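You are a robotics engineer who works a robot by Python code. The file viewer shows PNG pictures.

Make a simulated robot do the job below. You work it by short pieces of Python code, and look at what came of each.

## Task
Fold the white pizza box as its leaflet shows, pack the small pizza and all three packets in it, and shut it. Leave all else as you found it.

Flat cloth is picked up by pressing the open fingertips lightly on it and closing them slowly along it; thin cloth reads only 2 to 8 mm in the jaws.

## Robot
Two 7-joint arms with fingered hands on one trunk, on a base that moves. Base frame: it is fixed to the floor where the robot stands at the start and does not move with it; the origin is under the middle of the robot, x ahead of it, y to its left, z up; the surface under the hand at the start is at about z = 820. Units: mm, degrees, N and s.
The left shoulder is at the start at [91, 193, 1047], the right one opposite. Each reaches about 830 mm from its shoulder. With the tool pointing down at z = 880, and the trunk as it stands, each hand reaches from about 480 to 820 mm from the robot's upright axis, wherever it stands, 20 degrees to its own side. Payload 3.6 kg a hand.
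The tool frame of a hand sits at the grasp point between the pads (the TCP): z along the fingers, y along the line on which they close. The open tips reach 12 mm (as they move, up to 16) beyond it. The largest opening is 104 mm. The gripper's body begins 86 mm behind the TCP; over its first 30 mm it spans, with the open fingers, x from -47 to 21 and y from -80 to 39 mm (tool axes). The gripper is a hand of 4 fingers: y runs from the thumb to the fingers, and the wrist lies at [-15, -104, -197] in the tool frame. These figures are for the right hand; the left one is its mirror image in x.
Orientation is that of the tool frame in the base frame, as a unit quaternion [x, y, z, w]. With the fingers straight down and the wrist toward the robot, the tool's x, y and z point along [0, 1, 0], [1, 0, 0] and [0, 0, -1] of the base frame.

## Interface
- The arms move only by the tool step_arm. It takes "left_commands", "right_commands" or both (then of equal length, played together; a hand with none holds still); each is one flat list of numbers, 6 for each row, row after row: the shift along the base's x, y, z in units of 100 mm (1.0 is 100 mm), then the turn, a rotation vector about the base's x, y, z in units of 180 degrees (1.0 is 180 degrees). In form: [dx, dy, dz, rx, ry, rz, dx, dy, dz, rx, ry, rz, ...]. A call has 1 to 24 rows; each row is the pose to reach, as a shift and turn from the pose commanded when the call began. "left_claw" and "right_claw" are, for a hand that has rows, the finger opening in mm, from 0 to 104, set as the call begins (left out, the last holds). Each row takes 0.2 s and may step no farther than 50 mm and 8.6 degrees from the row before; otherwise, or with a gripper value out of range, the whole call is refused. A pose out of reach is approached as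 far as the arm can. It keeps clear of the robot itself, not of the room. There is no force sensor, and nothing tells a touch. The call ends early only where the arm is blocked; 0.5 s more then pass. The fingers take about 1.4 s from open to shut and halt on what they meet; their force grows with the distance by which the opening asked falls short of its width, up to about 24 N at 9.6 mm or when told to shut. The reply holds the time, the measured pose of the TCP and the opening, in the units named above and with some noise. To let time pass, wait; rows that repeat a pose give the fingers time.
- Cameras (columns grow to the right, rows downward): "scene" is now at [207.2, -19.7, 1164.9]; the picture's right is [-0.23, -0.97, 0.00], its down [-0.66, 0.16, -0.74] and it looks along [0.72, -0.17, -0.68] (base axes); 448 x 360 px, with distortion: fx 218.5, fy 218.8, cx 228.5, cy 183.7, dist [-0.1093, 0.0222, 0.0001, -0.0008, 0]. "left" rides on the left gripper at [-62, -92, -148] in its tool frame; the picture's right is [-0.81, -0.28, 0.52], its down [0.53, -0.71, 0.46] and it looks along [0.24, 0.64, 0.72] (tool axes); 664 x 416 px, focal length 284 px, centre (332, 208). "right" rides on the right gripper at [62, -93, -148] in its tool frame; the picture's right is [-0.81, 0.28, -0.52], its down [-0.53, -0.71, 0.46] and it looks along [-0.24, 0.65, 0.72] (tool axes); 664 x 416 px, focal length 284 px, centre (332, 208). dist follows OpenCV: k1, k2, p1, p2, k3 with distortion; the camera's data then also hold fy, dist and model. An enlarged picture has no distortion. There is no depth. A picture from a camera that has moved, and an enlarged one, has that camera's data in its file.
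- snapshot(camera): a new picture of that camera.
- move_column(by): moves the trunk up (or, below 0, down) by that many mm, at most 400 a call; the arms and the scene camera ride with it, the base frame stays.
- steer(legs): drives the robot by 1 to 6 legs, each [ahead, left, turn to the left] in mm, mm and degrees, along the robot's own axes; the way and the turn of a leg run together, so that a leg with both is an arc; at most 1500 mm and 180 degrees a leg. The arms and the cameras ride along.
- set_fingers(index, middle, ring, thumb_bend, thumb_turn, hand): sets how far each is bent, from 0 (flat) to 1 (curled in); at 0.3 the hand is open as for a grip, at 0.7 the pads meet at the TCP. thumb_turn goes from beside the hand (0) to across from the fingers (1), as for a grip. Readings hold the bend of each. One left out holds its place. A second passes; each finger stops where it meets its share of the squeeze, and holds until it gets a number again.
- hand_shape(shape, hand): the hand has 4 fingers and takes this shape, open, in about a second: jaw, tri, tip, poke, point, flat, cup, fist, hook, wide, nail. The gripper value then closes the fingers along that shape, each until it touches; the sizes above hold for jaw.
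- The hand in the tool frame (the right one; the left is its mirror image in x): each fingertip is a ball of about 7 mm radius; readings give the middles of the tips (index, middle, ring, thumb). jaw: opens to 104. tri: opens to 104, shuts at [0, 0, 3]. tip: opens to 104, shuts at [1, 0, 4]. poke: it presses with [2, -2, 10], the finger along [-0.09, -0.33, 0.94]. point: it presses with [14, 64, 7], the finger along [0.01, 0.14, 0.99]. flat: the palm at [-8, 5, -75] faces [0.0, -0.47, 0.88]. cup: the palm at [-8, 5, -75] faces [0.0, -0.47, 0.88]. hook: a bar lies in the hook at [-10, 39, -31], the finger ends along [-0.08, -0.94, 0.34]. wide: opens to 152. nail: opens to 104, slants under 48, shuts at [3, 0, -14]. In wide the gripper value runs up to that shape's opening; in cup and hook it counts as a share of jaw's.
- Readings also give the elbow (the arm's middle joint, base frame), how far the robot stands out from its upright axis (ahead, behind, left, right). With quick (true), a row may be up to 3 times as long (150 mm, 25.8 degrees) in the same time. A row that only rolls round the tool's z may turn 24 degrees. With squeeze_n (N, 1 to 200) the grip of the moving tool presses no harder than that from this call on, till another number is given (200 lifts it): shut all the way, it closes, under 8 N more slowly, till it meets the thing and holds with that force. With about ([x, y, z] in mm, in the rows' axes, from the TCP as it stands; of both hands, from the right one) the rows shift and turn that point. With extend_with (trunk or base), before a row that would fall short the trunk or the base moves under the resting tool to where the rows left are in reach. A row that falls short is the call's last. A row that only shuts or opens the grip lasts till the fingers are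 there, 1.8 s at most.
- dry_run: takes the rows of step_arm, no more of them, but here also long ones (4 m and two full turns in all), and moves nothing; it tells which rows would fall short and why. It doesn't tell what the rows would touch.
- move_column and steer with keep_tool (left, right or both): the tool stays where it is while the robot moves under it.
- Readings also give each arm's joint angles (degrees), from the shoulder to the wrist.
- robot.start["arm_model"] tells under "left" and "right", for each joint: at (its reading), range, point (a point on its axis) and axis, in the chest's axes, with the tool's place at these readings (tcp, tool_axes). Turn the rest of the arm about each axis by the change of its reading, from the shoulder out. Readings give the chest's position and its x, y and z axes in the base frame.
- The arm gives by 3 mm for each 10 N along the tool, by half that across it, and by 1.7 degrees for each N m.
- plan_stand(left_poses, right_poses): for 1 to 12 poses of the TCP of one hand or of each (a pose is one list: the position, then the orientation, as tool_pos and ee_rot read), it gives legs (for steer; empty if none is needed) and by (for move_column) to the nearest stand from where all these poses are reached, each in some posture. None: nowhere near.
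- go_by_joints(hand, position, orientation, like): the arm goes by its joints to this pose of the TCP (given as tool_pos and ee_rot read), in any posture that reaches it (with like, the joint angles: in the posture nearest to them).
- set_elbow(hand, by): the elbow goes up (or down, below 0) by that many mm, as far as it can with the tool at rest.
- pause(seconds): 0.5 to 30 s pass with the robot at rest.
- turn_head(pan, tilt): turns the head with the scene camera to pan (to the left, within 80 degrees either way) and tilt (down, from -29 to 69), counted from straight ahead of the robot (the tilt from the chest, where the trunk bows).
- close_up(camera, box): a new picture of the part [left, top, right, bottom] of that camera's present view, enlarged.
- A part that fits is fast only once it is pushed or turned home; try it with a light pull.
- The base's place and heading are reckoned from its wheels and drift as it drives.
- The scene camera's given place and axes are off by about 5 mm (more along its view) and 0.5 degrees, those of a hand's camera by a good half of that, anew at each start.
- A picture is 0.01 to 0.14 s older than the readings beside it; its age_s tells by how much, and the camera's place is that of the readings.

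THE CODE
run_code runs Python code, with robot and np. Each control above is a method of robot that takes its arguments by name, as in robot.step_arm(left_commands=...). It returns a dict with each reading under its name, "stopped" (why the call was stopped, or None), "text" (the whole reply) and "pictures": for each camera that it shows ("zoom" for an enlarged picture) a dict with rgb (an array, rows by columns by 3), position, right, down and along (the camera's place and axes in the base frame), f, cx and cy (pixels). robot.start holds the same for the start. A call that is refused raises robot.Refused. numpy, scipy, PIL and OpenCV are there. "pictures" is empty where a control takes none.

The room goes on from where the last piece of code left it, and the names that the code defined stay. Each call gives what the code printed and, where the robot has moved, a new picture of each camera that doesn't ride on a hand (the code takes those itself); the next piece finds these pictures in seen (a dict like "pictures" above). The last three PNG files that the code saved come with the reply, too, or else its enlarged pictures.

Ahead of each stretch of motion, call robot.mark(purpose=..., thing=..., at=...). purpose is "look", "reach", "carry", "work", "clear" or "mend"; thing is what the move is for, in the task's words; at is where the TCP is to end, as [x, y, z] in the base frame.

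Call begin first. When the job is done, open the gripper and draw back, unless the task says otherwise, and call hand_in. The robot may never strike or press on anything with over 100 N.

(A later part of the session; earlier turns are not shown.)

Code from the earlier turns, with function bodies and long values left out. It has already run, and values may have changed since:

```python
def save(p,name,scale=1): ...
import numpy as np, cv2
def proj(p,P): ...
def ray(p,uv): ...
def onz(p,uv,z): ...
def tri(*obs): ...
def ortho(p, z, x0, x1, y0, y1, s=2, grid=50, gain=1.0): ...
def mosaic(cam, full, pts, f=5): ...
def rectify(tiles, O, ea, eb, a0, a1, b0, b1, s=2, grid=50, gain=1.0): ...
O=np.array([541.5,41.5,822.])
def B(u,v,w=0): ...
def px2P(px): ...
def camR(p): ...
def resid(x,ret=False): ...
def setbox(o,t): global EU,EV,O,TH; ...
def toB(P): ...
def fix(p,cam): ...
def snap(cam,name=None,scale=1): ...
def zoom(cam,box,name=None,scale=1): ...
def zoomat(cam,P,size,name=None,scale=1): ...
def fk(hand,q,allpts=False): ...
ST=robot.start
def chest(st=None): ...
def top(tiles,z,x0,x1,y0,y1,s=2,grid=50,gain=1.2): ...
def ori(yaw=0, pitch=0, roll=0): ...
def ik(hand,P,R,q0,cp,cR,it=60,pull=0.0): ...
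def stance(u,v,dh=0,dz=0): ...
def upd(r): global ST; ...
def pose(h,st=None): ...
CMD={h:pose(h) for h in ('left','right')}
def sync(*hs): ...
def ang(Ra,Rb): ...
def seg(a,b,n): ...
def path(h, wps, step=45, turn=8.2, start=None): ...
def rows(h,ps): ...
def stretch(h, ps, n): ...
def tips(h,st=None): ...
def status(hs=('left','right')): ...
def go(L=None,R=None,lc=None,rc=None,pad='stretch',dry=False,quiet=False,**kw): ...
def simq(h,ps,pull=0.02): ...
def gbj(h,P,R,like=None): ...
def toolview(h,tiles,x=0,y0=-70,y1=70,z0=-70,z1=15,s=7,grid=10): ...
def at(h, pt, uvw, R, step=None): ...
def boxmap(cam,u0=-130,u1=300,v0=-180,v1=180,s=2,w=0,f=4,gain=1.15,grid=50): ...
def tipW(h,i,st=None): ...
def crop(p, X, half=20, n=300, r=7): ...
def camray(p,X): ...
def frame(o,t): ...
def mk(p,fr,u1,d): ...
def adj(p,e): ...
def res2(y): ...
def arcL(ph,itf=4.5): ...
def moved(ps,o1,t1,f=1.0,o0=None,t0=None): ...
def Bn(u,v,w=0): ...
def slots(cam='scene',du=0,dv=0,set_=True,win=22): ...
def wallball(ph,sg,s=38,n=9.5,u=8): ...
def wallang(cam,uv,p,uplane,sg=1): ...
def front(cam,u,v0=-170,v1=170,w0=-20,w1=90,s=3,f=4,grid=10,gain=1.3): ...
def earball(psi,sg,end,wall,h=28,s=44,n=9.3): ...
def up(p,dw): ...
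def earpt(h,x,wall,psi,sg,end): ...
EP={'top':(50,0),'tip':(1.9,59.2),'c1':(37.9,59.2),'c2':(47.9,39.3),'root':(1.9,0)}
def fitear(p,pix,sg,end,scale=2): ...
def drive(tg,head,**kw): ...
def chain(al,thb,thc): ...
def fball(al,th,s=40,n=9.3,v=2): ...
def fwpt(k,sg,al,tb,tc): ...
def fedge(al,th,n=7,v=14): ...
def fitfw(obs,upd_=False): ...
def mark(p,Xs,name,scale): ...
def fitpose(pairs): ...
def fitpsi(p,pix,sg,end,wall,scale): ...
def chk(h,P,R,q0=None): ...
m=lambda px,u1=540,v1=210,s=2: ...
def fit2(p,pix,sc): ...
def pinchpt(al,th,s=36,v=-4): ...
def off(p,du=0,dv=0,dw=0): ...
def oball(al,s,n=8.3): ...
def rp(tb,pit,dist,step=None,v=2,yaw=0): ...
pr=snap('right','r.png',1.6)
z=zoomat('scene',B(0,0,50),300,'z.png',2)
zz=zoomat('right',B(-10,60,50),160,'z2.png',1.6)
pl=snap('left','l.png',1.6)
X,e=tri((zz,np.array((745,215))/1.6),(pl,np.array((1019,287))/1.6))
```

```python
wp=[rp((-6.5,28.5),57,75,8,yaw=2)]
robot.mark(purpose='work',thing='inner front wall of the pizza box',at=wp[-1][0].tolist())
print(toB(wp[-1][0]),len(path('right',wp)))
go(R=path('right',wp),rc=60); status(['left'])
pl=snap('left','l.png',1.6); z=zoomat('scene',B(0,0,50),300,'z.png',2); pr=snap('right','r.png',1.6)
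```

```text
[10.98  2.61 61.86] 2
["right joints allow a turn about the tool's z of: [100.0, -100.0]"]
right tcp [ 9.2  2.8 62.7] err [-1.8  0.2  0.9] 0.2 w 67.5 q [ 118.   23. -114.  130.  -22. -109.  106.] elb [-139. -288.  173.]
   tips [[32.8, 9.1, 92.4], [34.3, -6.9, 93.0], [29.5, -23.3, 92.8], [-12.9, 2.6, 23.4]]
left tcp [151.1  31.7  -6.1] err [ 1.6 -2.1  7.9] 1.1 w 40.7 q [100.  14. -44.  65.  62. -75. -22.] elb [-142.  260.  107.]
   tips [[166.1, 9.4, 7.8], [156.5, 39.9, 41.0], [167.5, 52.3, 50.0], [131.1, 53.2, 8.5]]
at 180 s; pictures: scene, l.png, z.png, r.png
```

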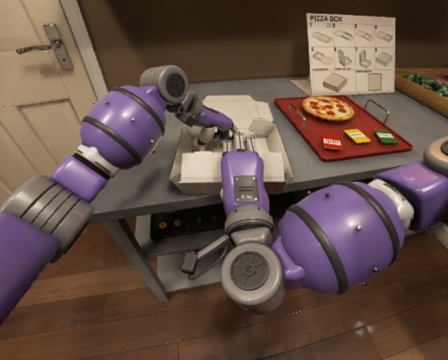

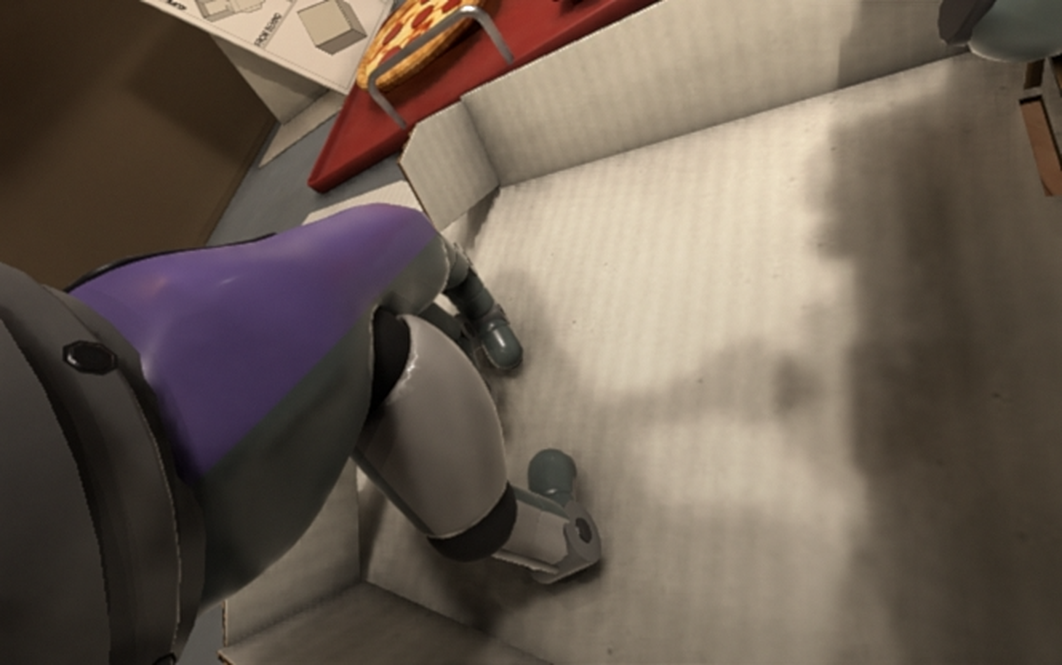

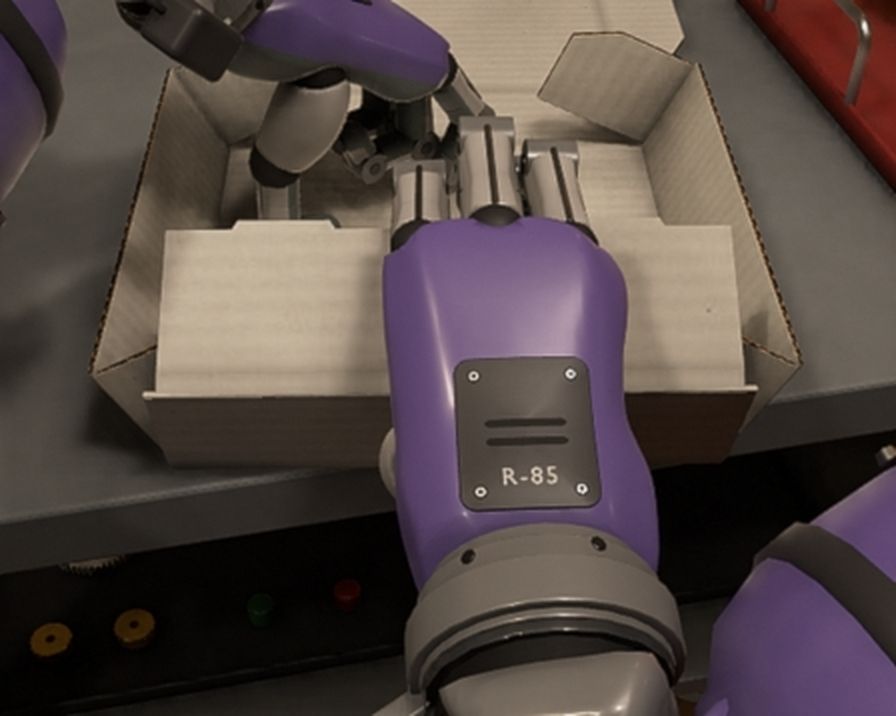

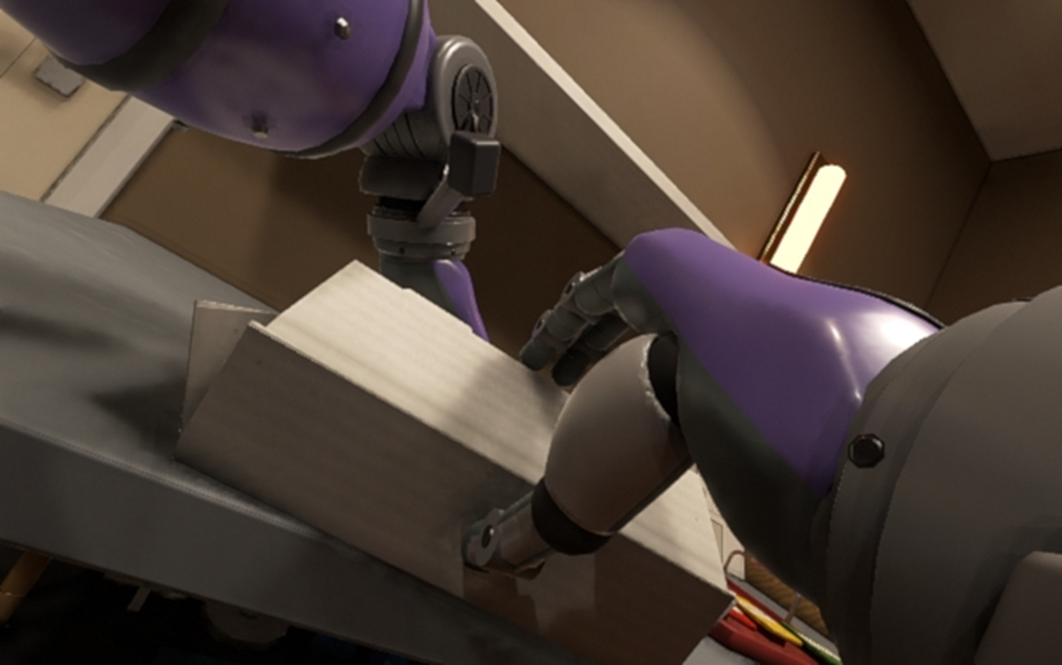

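```python
r=robot.snapshot(camera='right'); print(r.keys())
if 'right_tool_pos' in r: upd(r); status()
print(ST['right_bend'],ST['right_fingertips'])
zz=zoomat('right',tipW('right',0),110,'z2.png',1.6)
x=fitfw([(z,2,dict(BL=(144,393),BR=(756,388),DL=(165,232),DR=(731,227))),(pr,1.6,dict(BL=(250,323),DL=(357,261),AL=(176,459)))])
```

```text
dict_keys(['stopped', 'text', 'taken', 'pictures'])
[0.47, 0.46, 0.49, 0.42, 0.99] [[5.6, 37.8, 3.8], [-10.4, 38.9, 4.3], [-26.6, 35.9, -0.1], [0.4, -45.0, 3.0]]
outer 78.0 top 62.3 dv -0.2 du 0.5 dw -3.3 rms 1.0
at 180 s; pictures: z2.png
```

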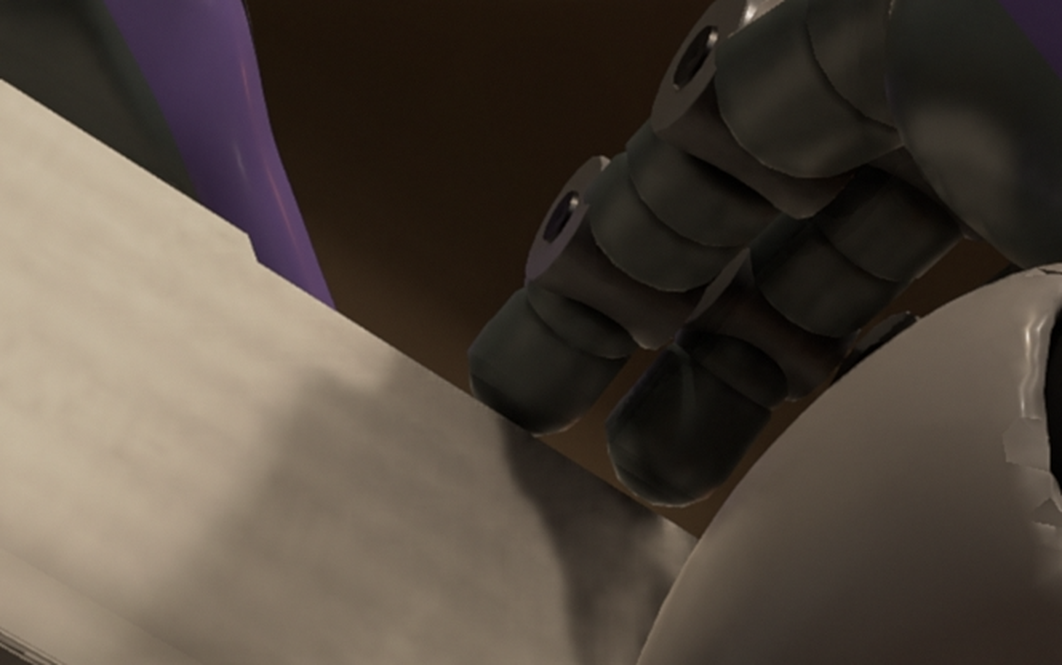

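```python
def tp(tb,pit,step=None,v=2,yaw=2): return at('right',[0,-45,3],(tb[0],v,tb[1]),ori(yaw,pit),step)
wp=[tp((-7.5,25.5),55,6)]
go(R=path('right',wp))
upd(robot.set_fingers(hand='right',index=0.585,middle=0.585,ring=0.585)); status(['right']); print(ST['right_bend'],ST['right_fingertips'])
pl=snap('left','l.png',1.6); z=zoomat('scene',B(0,0,50),300,'z.png',2); pr=snap('right','r.png',1.6)
```

```text
["right joints allow a turn about the tool's z of: [100.0, -100.0]"]
right tcp [12.1  2.2 63.6] err [-3.7 -0.6 -0.4] 0.2 w 66.1 q [ 119.   24. -113.  130.  -19. -108.  105.] elb [-139. -285.  177.]
   tips [[35.1, 9.3, 89.3], [38.1, -7.7, 92.0], [32.9, -24.1, 91.7], [-11.3, 0.5, 25.0]]
right tcp [13.2  2.6 64.4] err [-2.7 -0.2  0.4] 0.4 w 55.1 q [ 119.   24. -113.  130.  -19. -108.  105.] elb [-139. -289.  179.]
   tips [[28.6, 9.3, 79.9], [32.2, -8.1, 81.6], [27.4, -24.1, 83.0], [-12.1, 0.9, 23.3]]
[0.58, 0.56, 0.58, 0.42, 0.99] [[6.2, 21.6, 3.9], [-11.3, 24.8, 5.3], [-27.1, 22.9, 0.0], [-0.9, -48.2, 3.0]]
at 182 s; pictures: scene, l.png, z.png, r.png
```

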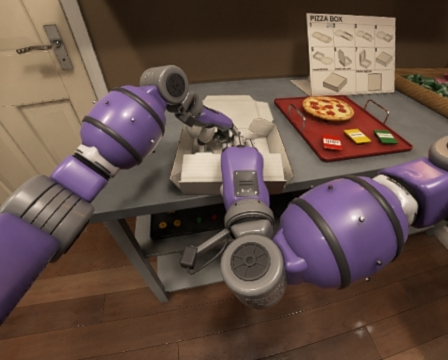

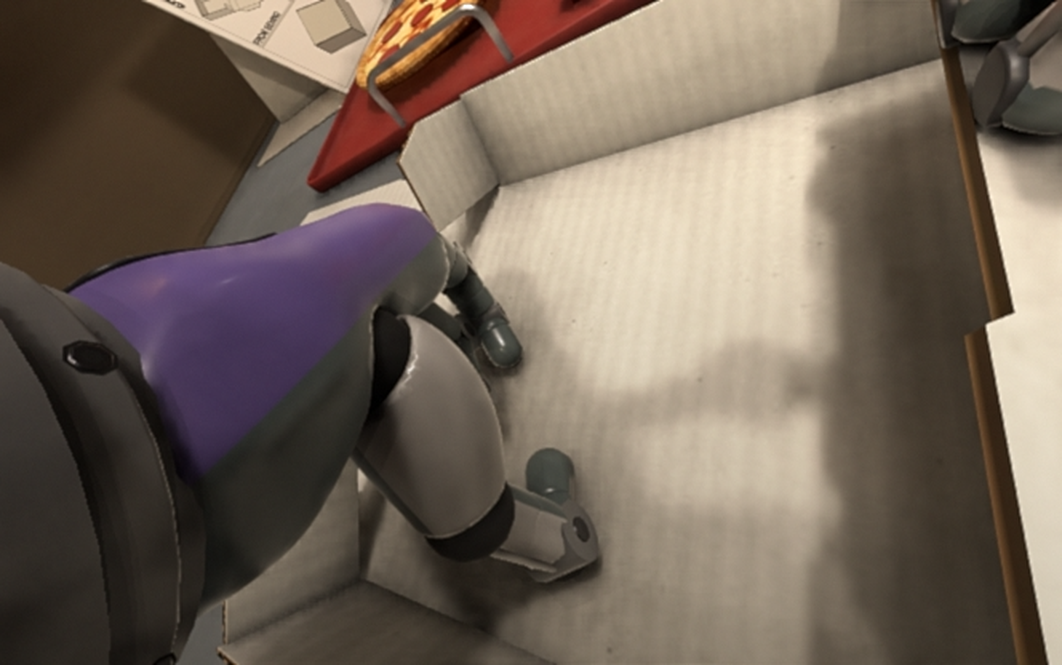

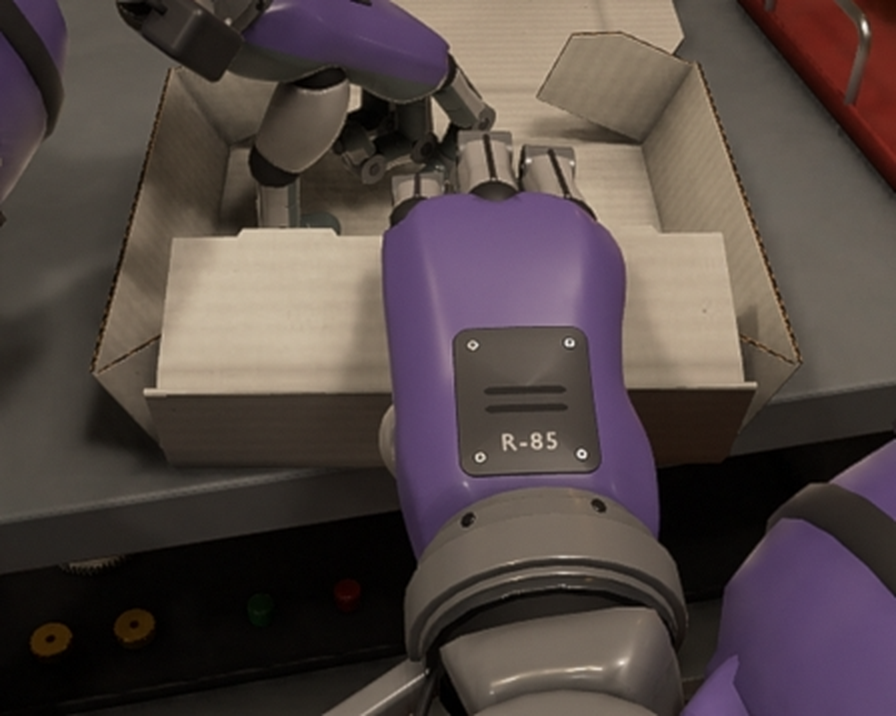

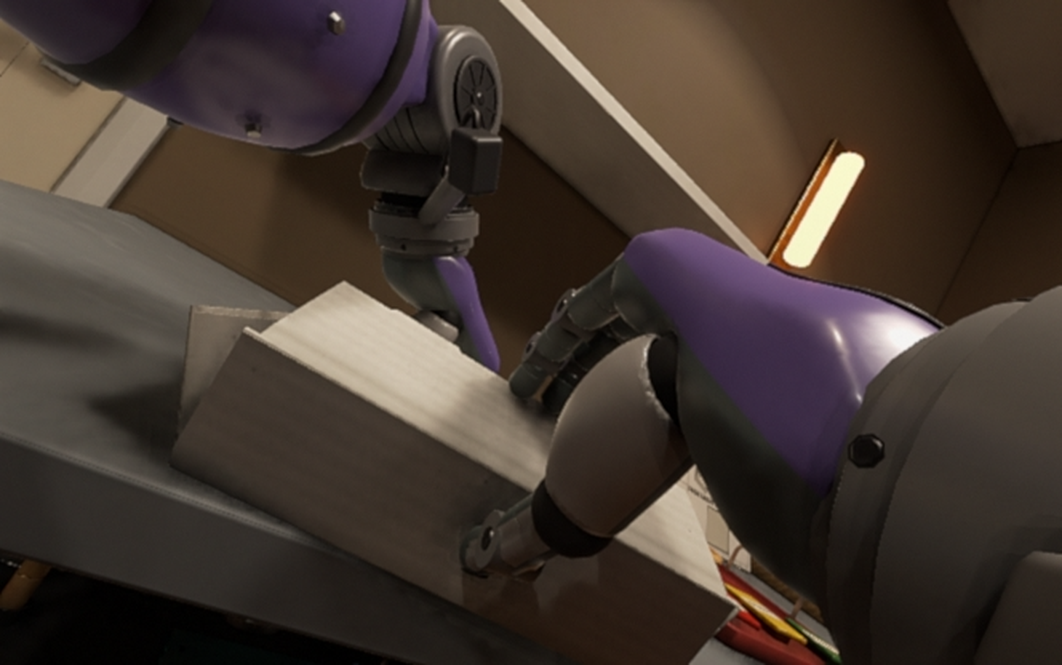

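```python
go(R=path('right',[tp((-7.5,26.5),43,6)]))
upd(robot.set_fingers(hand='right',index=0.70,middle=0.70,ring=0.70)); status(['right']); print(ST['right_bend'],ST['right_fingertips'])
pl=snap('left','l.png',1.6); z=zoomat('scene',B(0,0,50),300,'z.png',2); pr=snap('right','r.png',1.6)
```

```text
["right joints allow a turn about the tool's z of: [20.0, -100.0]"]
right tcp [22.2  3.4 61.7] err [-1.2  0.4  2.4] 0.4 w 53.8 q [ 120.   27. -104.  130.   -3. -101.  102.] elb [-141. -304.  186.]
   tips [[42.7, 10.1, 73.9], [44.9, -7.1, 75.6], [39.9, -23.0, 77.3], [-8.8, 2.9, 27.2]]
right tcp [21.7  3.2 62. ] err [-1.6  0.1  2.7] 0.3 w 46.2 q [ 120.   27. -104.  130.   -3. -101.  102.] elb [-142. -300.  186.]
   tips [[37.9, 10.7, 71.0], [39.7, -6.8, 69.5], [28.4, -23.3, 67.5], [-7.5, 2.0, 29.8]]
[0.6, 0.6, 0.69, 0.45, 0.99] [[6.9, 18.1, 4.7], [-10.7, 17.9, 6.6], [-26.7, 7.9, -0.1], [-0.1, -43.4, 3.5]]
at 184 s; pictures: scene, l.png, z.png, r.png
```

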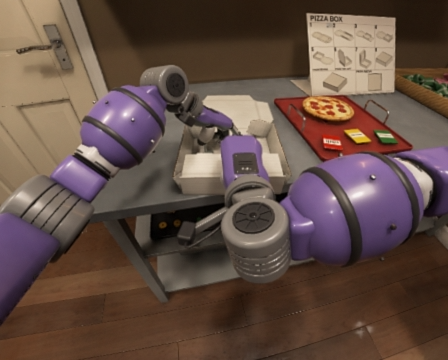

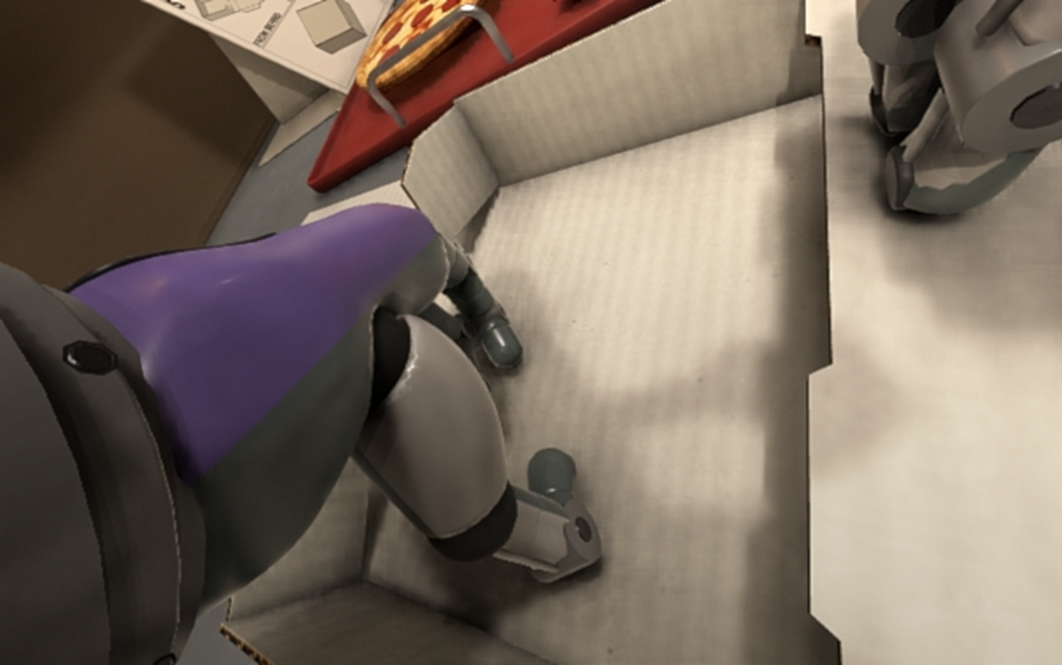

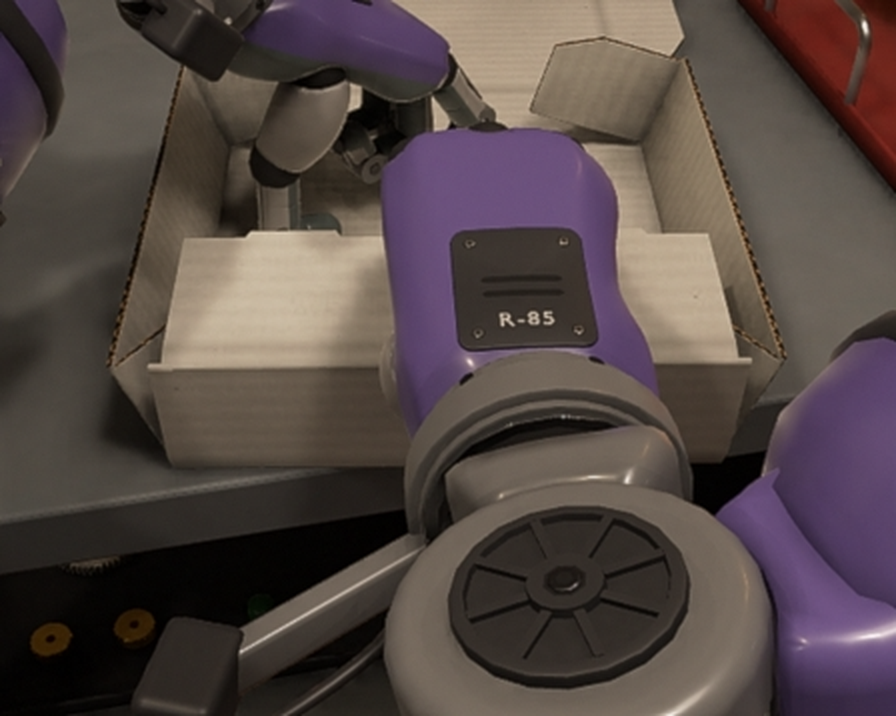

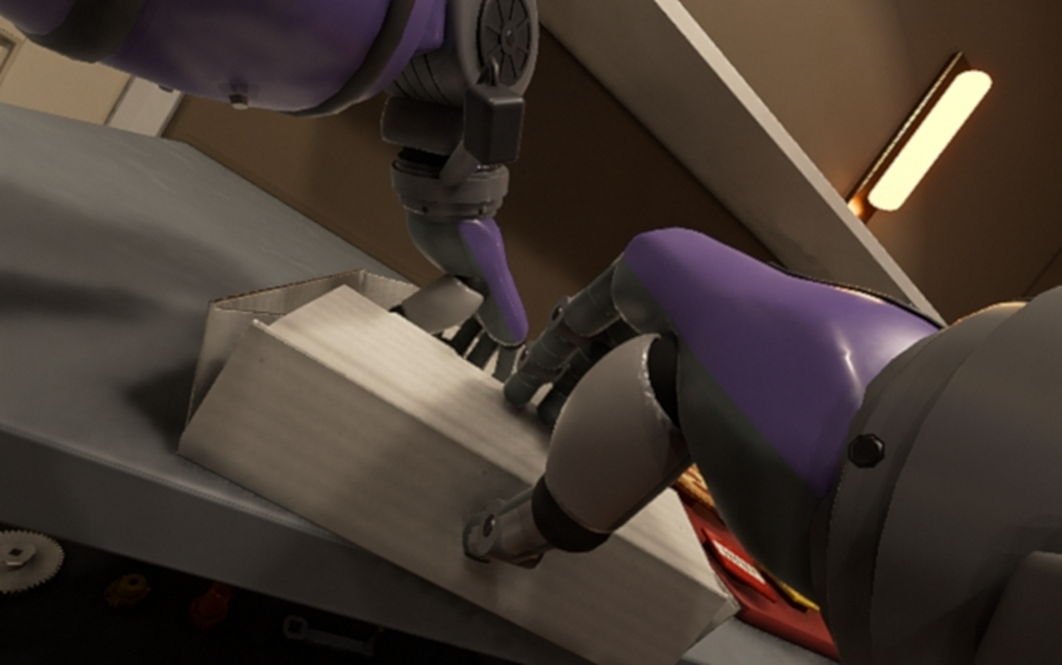

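```python
go(R=path('right',[tp((-9.5,27.5),24,6)])); print(ST['right_bend'],ST['right_fingertips'])
pl=snap('left','l.png',1.6); z=zoomat('scene',B(0,0,50),300,'z.png',2); pr=snap('right','r.png',1.6)
```

```text
["right joints allow a turn about the tool's z of: [80.0, -70.0]"]
right tcp [29.8  2.9 59.5] err [-0.6 -0.5 11. ] 1.7 w 43.0 q [122.  28. -94. 124.  22. -93.  94.] elb [-144. -307.  207.]
   tips [[47.9, 10.3, 63.2], [48.2, -9.0, 62.2], [36.9, -24.5, 62.2], [-4.7, 1.8, 39.1]]
[0.6, 0.62, 0.7, 0.48, 1.0] [[6.9, 18.1, 4.7], [-12.4, 17.4, 5.4], [-27.6, 6.8, 0.3], [0.0, -40.0, 3.4]]
at 185 s; pictures: scene, l.png, z.png, r.png
```

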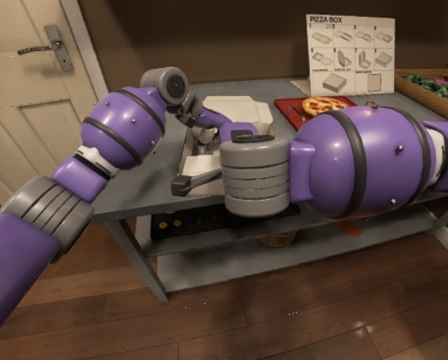

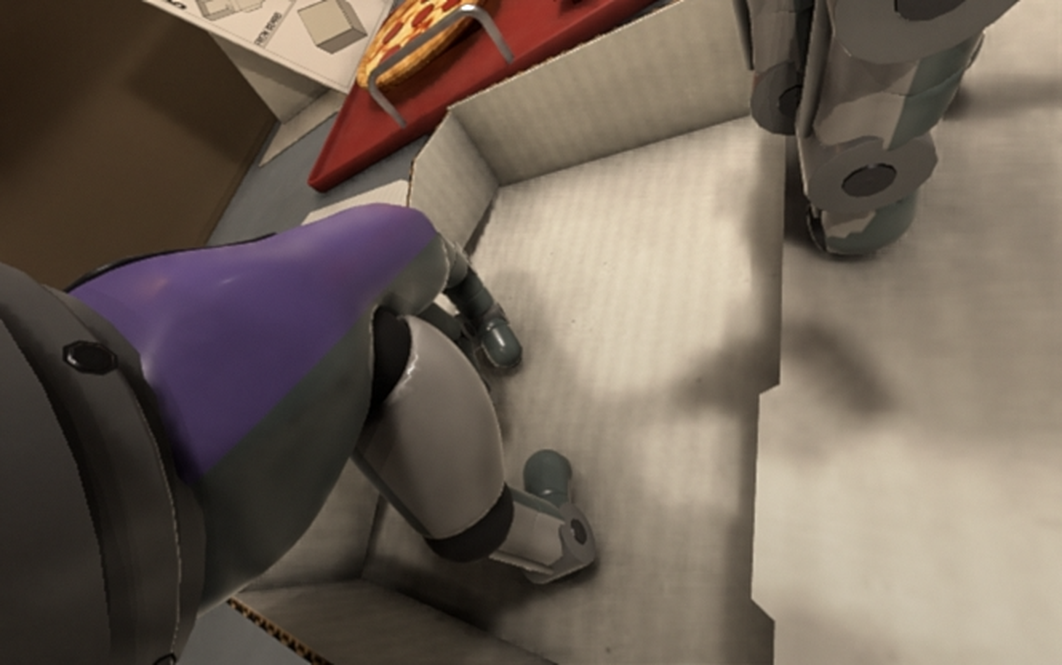

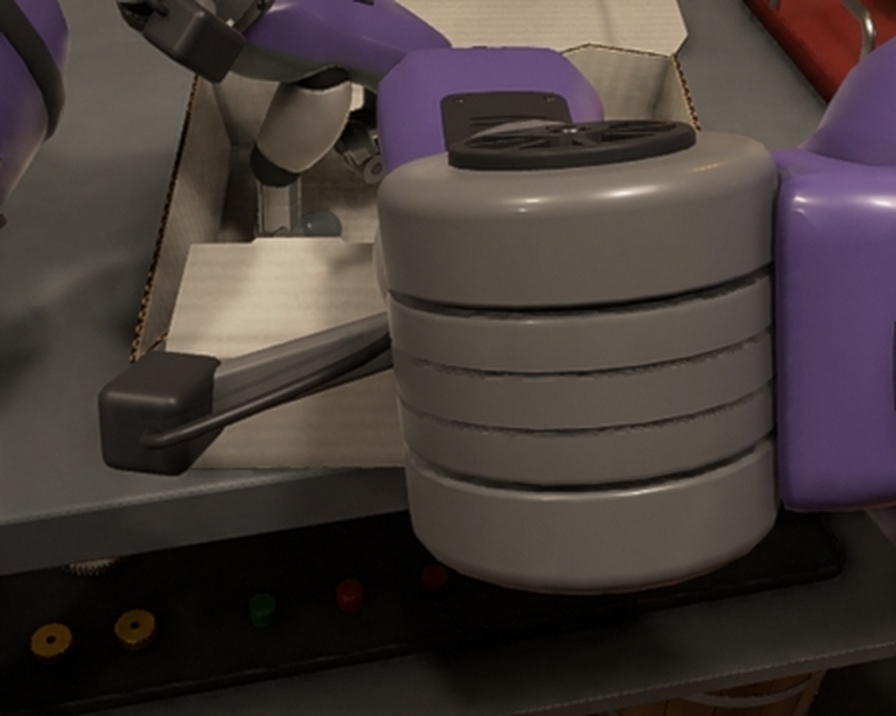

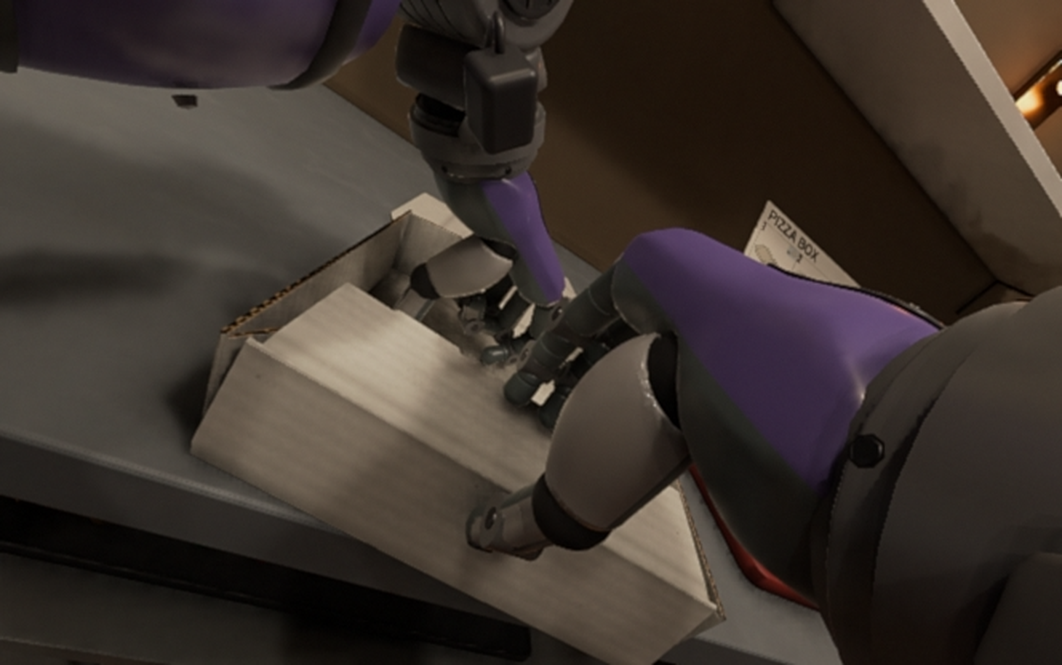

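```python
zz=zoomat('right',B(10,100,48),90,'z2.png',1.6); zr=zoomat('right',B(10,-100,48),120,'z3.png',1.6); z=zoomat('scene',B(15,100,48),100,'z.png',2)
```

```text
at 185 s; pictures: z2.png, z3.png, z.png
```

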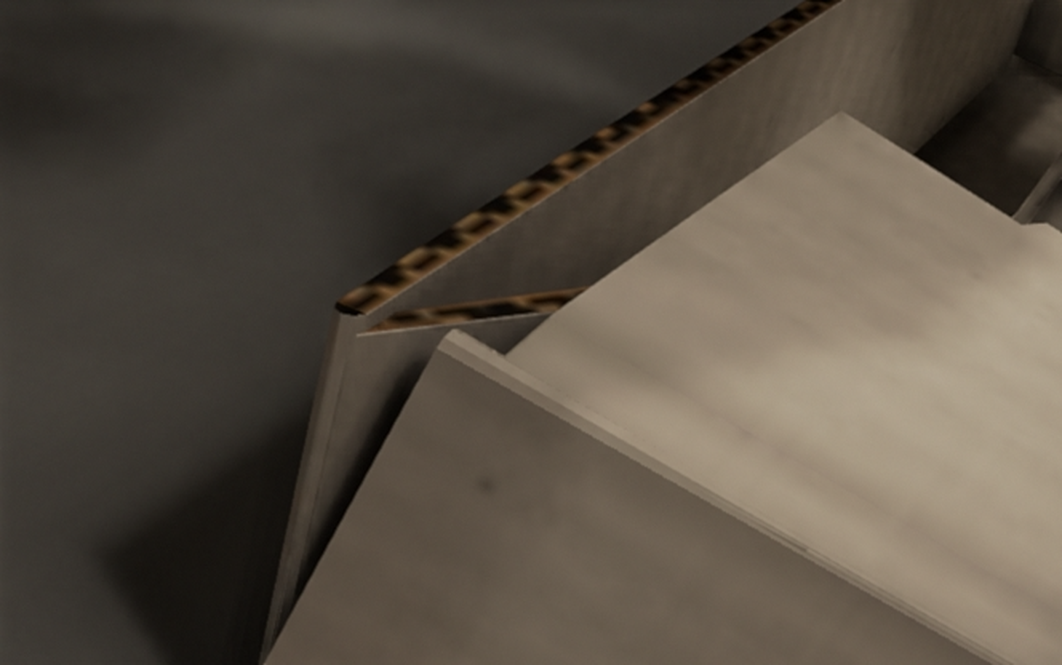

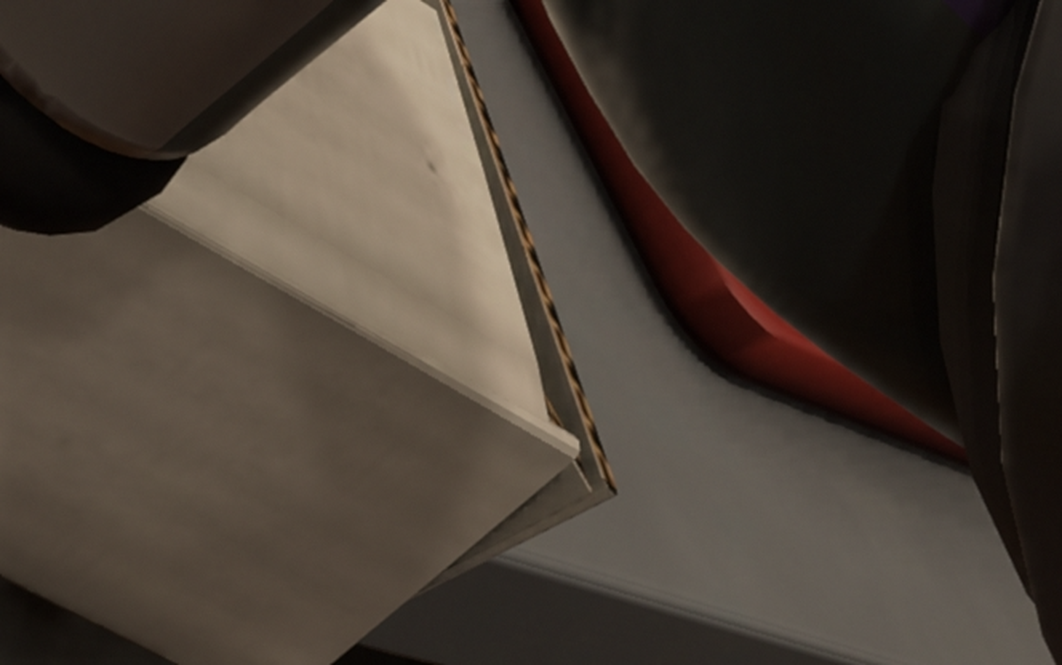

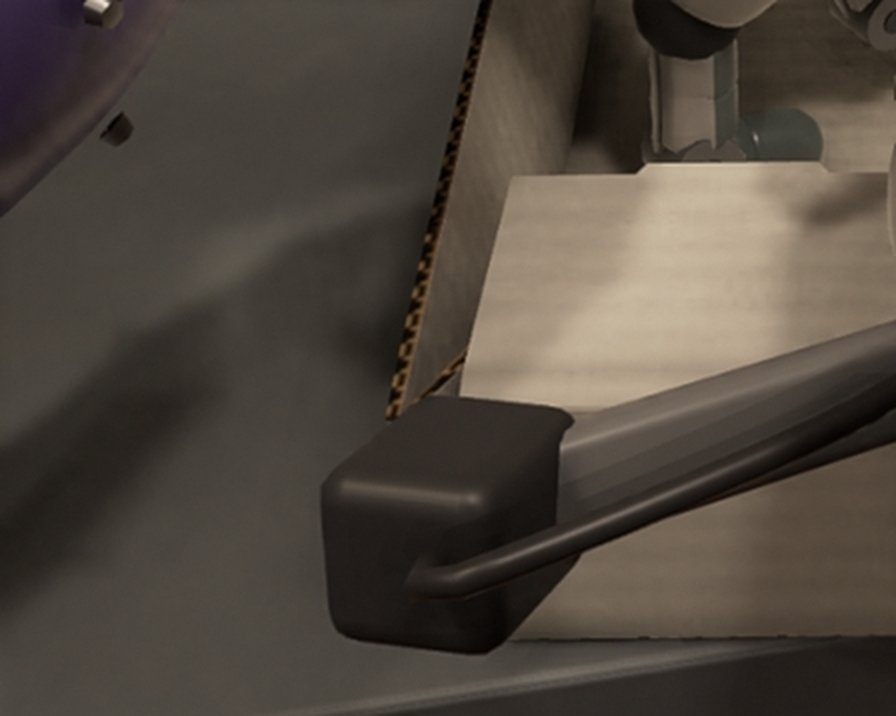

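```python
print(EP)
for nm,pp,sc,pts in (('L r',zz,1.6,[((345,310),49.5),((362,332),47.5),((560,305),50),((455,335),51),((843,114),54)]),('L s',z,2,[((393,415),49.5),((422,398),47.5),((466,358),50),((511,176),54)]),('R r',zr,1.6,[((613,492),49.5),((590,490),47.5),((548,408),50),((578,445),51)])):
    print(nm,[toB(onz(pp,np.array(uv)/sc,O[2]+w)).round(1).tolist() for uv,w in pts])
```

```text
{'top': (50, 0), 'tip': (1.9, 59.2), 'c1': (37.9, 59.2), 'c2': (47.9, 39.3), 'root': (1.9, 0)}
L r [[-0.5, 110.1, 49.5], [0.6, 108.7, 47.5], [12.6, 100.0, 50.0], [1.6, 102.8, 51.0], [59.4, 96.5, 54.0]]
L s [[2.7, 109.6, 49.5], [9.1, 106.0, 47.5], [16.4, 99.2, 50.0], [62.0, 96.6, 54.0]]
R r [[-0.1, -106.1, 49.5], [0.6, -105.0, 47.5], [5.8, -98.3, 50.0], [1.8, -100.2, 51.0]]
at 185 s; pictures: none, as the robot has not moved
```

```python
wp=[tp((-18,31),24,4)]
robot.mark(purpose='mend',thing='front wall and ears of the pizza box',at=wp[-1][0].tolist())
go(R=path('right',wp)); print(ST['right_bend'],ST['right_fingertips'])
zz=zoomat('right',B(10,100,48),90,'z2.png',1.6); zr=zoomat('right',B(10,-100,48),120,'z3.png',1.6); pl=snap('left','l.png',1.6)
```

```text
["right joints allow a turn about the tool's z of: [80.0, -70.0]"]
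right tcp [23.1  2.1 60.3] err [ 1.2 -1.2  8.3] 1.6 w 42.4 q [122.  28. -93. 126.  22. -94.  95.] elb [-144. -308.  207.]
   tips [[41.3, 9.6, 63.9], [47.4, -9.9, 62.7], [30.2, -25.3, 63.0], [-10.3, 1.1, 39.6]]
[0.6, 0.56, 0.7, 0.48, 1.0] [[6.9, 18.1, 4.7], [-12.8, 22.6, 8.2], [-27.6, 6.8, 0.3], [0.0, -39.1, 4.3]]
at 186 s; pictures: scene, z2.png, z3.png, l.png
```

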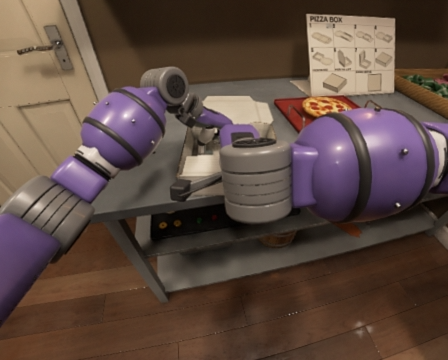

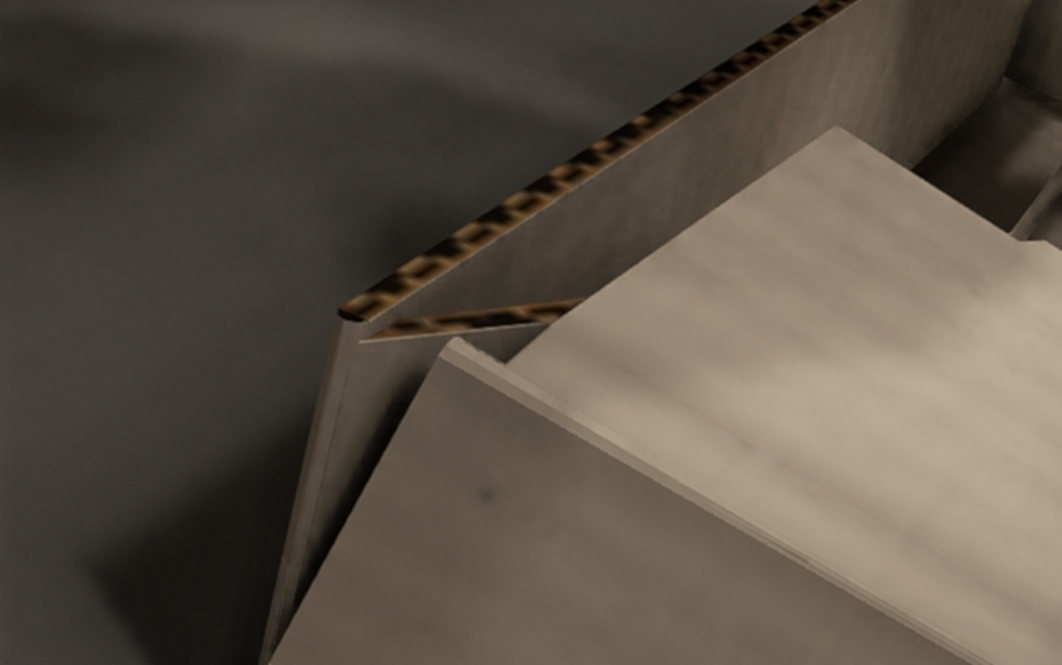

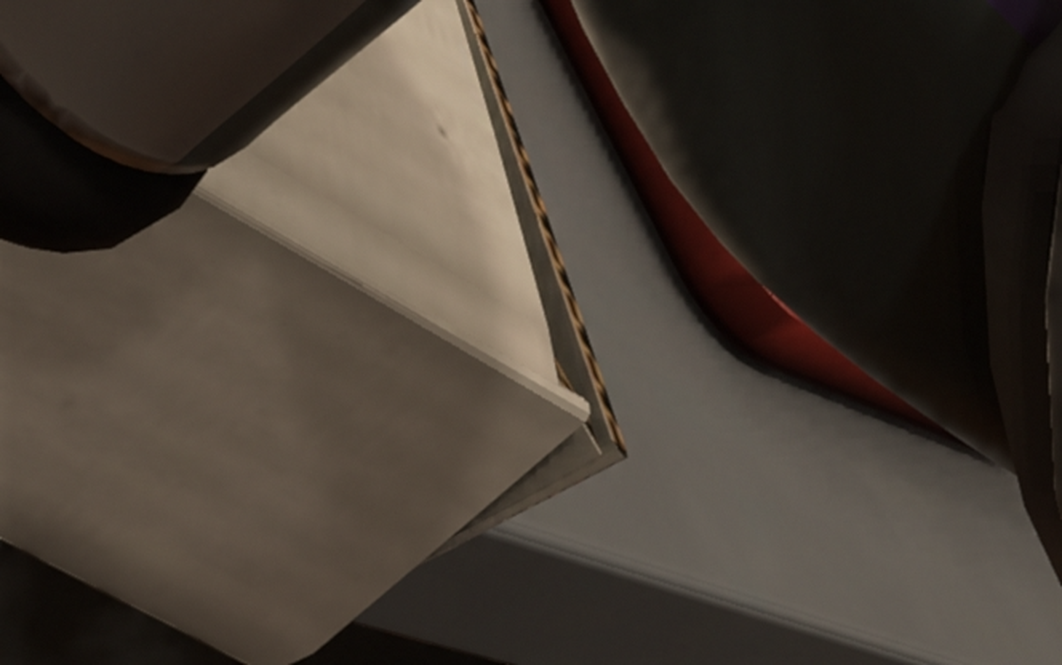

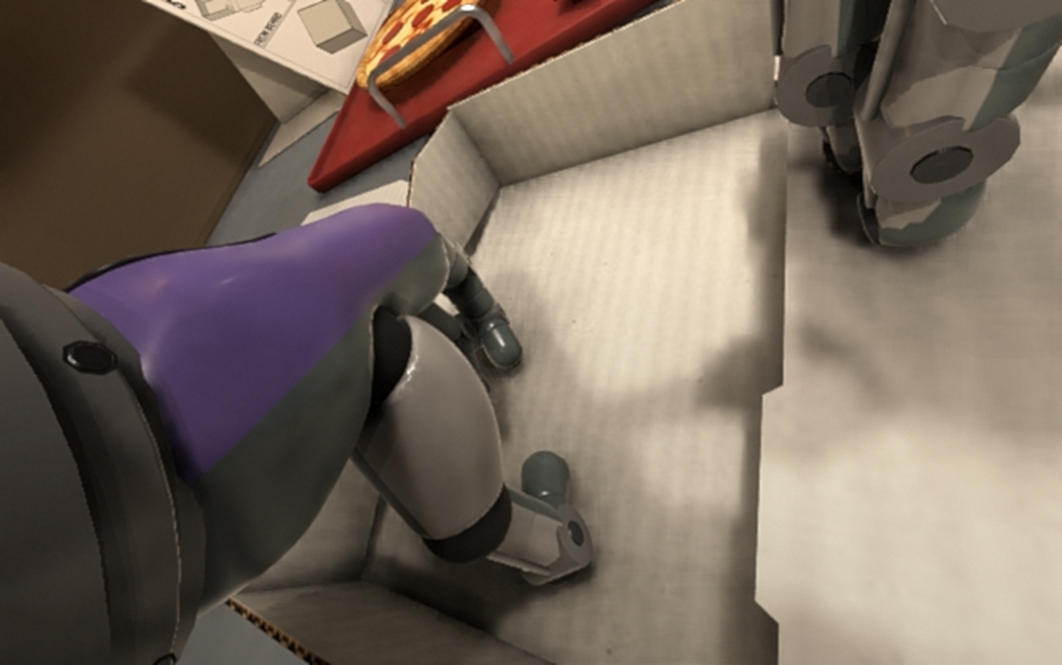

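```python
MID=[-12,17.5,5.5]
print(toB(CMD['right'][0]+CMD['right'][1]@np.array(MID)))
wp=[at('right',MID,(34,-9,61),ori(1,31),3.5)]
go(R=path('right',wp)); print(ST['right_bend'],ST['right_fingertips'])
zz=zoomat('right',B(10,100,48),90,'z2.png',1.6); zr=zoomat('right',B(10,-100,48),120,'z3.png',1.6); pl=snap('left','l.png',1.6)
```

```text
[40.5  -7.96 54.14]
["right joints allow a turn about the tool's z of: [20.0, -90.0]"]
right tcp [14.2  2.2 62.3] err [-1.8 -0.5  5.6] 0.9 w 42.2 q [122.  27. -97. 130.  15. -99.  99.] elb [-144. -301.  200.]
   tips [[31.9, 9.4, 67.9], [32.1, -9.1, 65.5], [20.6, -25.3, 65.5], [-16.8, 1.7, 38.1]]
[0.6, 0.6, 0.7, 0.48, 1.0] [[6.9, 18.1, 4.7], [-11.7, 16.7, 6.6], [-27.6, 6.8, 0.3], [0.0, -39.1, 4.3]]
at 187 s; pictures: scene, z2.png, z3.png, l.png
```

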